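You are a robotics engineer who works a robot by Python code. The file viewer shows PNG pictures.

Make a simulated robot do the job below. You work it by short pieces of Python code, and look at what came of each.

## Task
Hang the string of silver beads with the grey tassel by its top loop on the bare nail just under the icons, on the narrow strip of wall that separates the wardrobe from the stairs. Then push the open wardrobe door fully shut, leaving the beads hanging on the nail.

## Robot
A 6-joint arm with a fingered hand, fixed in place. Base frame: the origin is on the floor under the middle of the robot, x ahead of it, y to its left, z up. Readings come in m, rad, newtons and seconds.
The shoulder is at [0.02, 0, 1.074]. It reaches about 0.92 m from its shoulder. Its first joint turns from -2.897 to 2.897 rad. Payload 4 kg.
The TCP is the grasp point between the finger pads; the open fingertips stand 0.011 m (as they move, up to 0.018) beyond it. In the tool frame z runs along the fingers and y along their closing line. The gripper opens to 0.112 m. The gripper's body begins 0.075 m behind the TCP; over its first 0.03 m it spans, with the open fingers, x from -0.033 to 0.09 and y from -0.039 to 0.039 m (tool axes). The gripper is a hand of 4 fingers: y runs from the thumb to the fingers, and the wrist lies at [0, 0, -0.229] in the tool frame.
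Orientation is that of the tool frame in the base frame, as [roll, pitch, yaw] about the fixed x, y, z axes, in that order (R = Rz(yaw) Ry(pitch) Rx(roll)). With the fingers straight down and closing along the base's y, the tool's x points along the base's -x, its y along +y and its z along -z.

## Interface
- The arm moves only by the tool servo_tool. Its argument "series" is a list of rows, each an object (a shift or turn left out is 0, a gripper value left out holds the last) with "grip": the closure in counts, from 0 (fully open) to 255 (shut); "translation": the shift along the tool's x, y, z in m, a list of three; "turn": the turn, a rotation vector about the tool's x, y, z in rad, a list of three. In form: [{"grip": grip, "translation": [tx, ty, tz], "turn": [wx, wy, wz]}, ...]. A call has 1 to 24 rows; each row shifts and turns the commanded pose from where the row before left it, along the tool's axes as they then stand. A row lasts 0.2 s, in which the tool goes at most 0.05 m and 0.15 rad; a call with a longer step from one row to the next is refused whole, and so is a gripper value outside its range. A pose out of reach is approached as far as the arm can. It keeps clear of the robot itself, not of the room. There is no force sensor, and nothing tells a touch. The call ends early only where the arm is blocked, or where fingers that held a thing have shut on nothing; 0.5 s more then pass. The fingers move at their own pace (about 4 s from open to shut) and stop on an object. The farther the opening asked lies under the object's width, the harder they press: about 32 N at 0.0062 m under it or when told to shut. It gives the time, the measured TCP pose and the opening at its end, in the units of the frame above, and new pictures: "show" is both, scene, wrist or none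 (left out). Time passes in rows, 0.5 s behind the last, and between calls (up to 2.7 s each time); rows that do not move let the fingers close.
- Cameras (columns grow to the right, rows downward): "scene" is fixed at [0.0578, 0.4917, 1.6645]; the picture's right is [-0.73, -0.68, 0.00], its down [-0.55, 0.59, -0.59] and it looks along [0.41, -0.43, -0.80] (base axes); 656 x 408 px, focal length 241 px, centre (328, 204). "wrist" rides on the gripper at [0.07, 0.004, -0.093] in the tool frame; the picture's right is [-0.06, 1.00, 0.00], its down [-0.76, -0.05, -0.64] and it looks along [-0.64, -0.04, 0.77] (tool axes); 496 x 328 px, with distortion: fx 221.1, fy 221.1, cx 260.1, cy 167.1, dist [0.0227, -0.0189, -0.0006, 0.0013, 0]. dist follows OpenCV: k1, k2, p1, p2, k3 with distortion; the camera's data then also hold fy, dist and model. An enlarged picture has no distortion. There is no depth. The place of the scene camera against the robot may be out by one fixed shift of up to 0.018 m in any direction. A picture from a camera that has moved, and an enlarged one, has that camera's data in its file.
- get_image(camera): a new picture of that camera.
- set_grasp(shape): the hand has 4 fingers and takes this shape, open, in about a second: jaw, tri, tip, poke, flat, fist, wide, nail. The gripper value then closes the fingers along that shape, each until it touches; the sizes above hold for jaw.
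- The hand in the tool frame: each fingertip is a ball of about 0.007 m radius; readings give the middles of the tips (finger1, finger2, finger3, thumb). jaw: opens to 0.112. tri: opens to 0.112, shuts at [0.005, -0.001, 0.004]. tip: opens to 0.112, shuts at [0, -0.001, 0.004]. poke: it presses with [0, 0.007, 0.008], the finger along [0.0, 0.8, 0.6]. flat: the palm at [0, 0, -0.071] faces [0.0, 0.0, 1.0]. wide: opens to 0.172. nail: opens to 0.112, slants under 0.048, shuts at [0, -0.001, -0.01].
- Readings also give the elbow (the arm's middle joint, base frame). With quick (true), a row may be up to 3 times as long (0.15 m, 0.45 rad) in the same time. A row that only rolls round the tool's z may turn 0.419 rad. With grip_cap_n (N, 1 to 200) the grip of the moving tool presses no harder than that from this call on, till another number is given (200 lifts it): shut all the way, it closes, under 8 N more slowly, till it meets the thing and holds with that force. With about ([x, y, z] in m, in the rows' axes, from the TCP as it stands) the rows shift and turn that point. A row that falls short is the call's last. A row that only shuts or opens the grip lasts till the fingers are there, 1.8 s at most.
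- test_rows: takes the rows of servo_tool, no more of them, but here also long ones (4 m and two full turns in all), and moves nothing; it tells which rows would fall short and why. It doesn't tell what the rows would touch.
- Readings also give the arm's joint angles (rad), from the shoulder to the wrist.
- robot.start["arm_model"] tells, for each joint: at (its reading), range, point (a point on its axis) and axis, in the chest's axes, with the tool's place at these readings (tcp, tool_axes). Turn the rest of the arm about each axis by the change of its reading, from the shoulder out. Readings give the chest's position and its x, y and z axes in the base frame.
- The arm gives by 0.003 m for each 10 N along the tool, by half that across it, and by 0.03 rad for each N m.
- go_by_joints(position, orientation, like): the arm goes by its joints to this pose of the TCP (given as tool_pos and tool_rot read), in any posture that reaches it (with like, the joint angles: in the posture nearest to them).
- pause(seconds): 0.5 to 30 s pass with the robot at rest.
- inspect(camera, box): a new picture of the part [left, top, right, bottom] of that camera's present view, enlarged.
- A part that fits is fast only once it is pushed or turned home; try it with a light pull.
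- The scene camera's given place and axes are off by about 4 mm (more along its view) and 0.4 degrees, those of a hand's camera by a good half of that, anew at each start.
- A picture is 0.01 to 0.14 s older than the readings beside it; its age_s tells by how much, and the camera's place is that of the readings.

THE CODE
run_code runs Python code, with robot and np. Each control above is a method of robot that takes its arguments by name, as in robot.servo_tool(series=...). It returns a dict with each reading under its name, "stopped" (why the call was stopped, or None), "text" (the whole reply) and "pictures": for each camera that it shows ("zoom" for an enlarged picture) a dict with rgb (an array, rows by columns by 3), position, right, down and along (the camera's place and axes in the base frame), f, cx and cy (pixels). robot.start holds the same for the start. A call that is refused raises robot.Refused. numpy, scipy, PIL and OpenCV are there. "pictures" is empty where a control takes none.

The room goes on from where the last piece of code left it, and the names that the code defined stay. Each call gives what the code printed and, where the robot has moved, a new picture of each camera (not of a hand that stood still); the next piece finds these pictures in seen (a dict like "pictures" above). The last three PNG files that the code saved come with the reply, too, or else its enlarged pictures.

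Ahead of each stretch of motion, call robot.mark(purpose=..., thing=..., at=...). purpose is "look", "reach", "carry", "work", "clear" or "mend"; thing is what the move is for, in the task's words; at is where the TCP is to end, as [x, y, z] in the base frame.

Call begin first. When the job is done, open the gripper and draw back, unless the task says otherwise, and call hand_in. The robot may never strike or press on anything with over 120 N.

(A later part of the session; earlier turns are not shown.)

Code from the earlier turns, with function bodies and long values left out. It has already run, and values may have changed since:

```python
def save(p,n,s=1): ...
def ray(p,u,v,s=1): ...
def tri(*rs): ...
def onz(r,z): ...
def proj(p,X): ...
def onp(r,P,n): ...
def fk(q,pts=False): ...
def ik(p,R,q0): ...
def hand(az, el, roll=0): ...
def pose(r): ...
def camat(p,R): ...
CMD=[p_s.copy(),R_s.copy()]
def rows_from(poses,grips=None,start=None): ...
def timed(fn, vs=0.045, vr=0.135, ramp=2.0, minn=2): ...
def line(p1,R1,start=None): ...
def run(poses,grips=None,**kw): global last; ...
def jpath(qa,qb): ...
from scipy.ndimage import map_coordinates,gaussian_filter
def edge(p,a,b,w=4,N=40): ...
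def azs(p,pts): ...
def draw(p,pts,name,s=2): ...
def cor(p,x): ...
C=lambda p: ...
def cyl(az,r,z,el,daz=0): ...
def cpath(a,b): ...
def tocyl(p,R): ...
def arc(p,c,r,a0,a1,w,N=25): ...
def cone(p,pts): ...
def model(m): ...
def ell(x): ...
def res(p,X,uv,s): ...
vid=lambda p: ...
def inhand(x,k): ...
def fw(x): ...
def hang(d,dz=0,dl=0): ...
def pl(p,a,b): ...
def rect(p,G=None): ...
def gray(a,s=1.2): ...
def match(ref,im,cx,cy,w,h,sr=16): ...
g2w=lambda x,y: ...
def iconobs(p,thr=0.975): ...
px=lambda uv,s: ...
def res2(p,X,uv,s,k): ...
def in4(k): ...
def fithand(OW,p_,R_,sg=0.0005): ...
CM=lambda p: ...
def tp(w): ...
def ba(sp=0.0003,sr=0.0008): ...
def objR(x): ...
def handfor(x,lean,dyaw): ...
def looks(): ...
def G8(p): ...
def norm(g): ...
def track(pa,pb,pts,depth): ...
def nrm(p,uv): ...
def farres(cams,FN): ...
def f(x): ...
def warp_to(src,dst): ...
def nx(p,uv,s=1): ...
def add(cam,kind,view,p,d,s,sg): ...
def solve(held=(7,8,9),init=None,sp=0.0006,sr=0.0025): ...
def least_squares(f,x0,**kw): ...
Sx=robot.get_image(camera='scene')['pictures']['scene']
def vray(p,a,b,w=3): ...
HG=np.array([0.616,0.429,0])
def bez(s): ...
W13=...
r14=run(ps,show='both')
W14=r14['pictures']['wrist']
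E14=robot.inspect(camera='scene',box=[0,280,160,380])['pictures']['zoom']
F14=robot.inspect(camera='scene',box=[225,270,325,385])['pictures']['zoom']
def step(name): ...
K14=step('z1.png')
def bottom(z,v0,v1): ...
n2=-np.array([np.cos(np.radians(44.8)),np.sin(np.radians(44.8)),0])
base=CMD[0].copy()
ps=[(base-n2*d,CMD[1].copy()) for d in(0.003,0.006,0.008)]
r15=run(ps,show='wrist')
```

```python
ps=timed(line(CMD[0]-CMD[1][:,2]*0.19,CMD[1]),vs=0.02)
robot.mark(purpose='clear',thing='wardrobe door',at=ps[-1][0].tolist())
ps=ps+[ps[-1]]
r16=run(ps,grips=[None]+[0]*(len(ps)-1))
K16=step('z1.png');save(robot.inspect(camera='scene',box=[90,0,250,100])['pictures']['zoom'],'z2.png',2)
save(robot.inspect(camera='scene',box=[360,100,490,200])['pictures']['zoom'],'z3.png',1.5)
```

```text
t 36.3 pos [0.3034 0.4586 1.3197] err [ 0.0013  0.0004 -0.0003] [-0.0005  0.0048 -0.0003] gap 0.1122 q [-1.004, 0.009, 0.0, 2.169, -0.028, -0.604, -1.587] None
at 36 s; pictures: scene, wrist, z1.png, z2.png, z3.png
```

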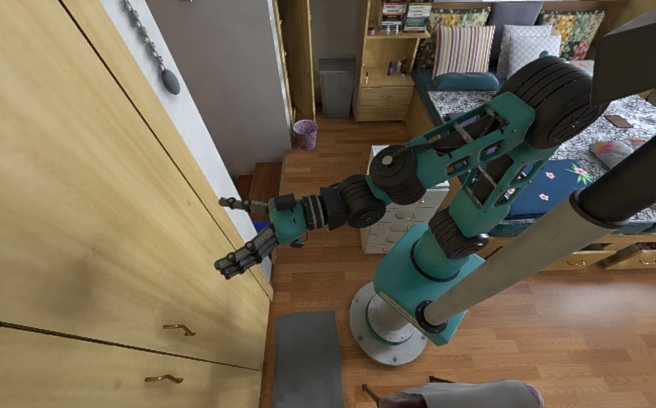

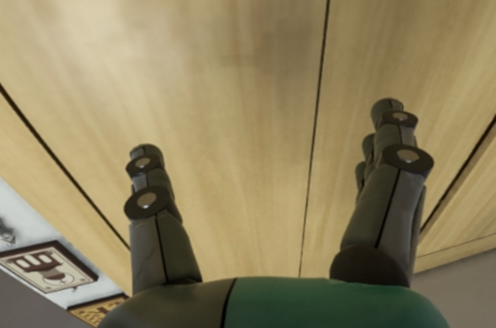

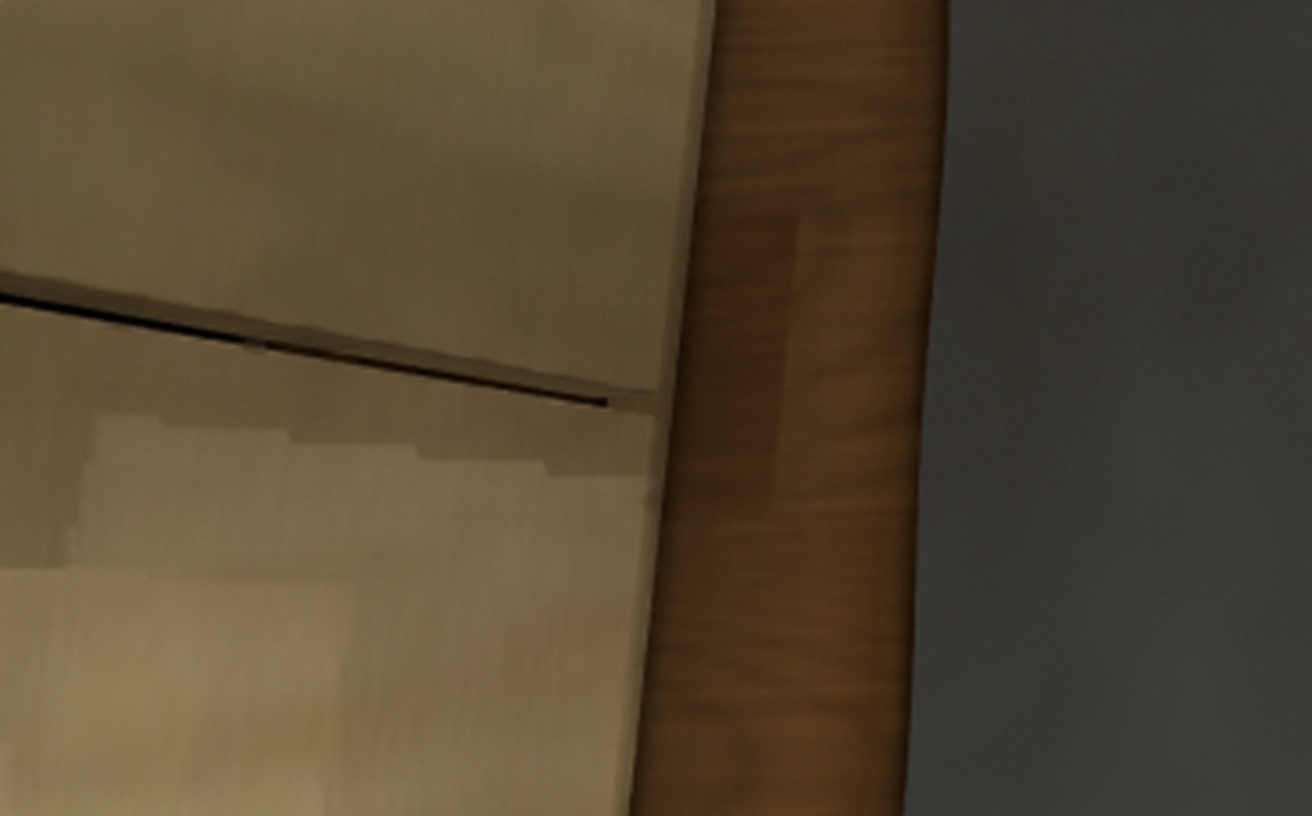

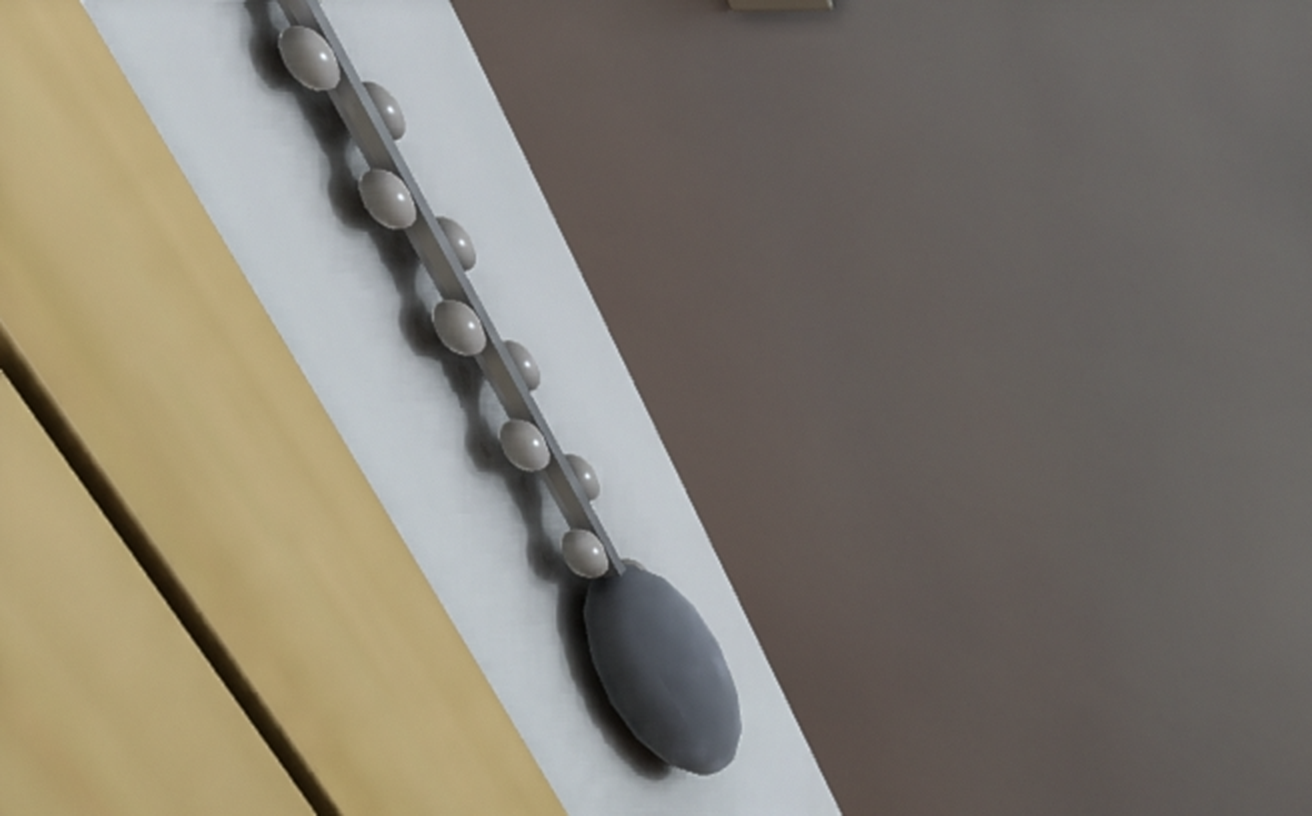

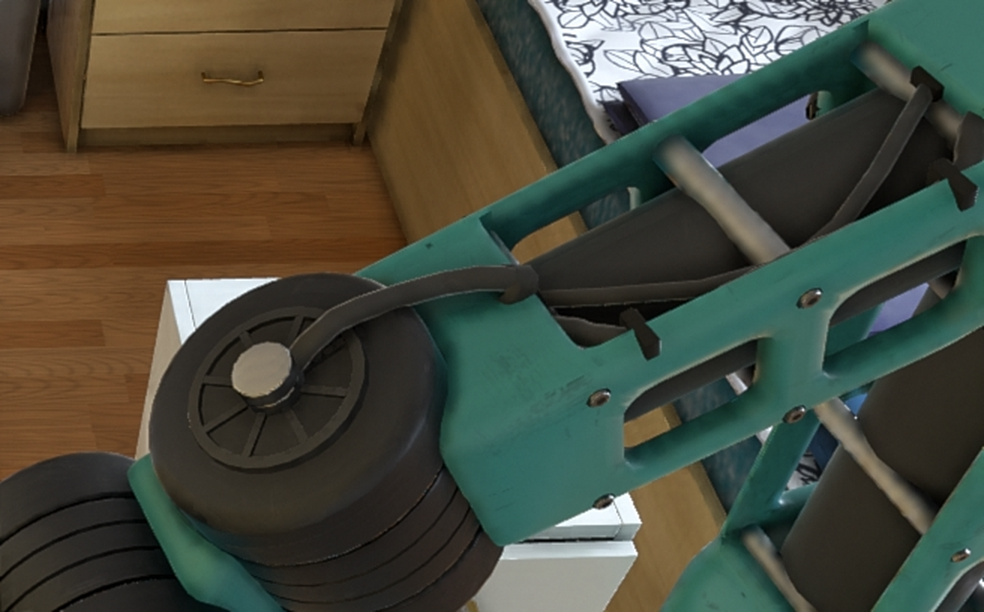

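Request:
hand_in()

```text
Handed in.
```

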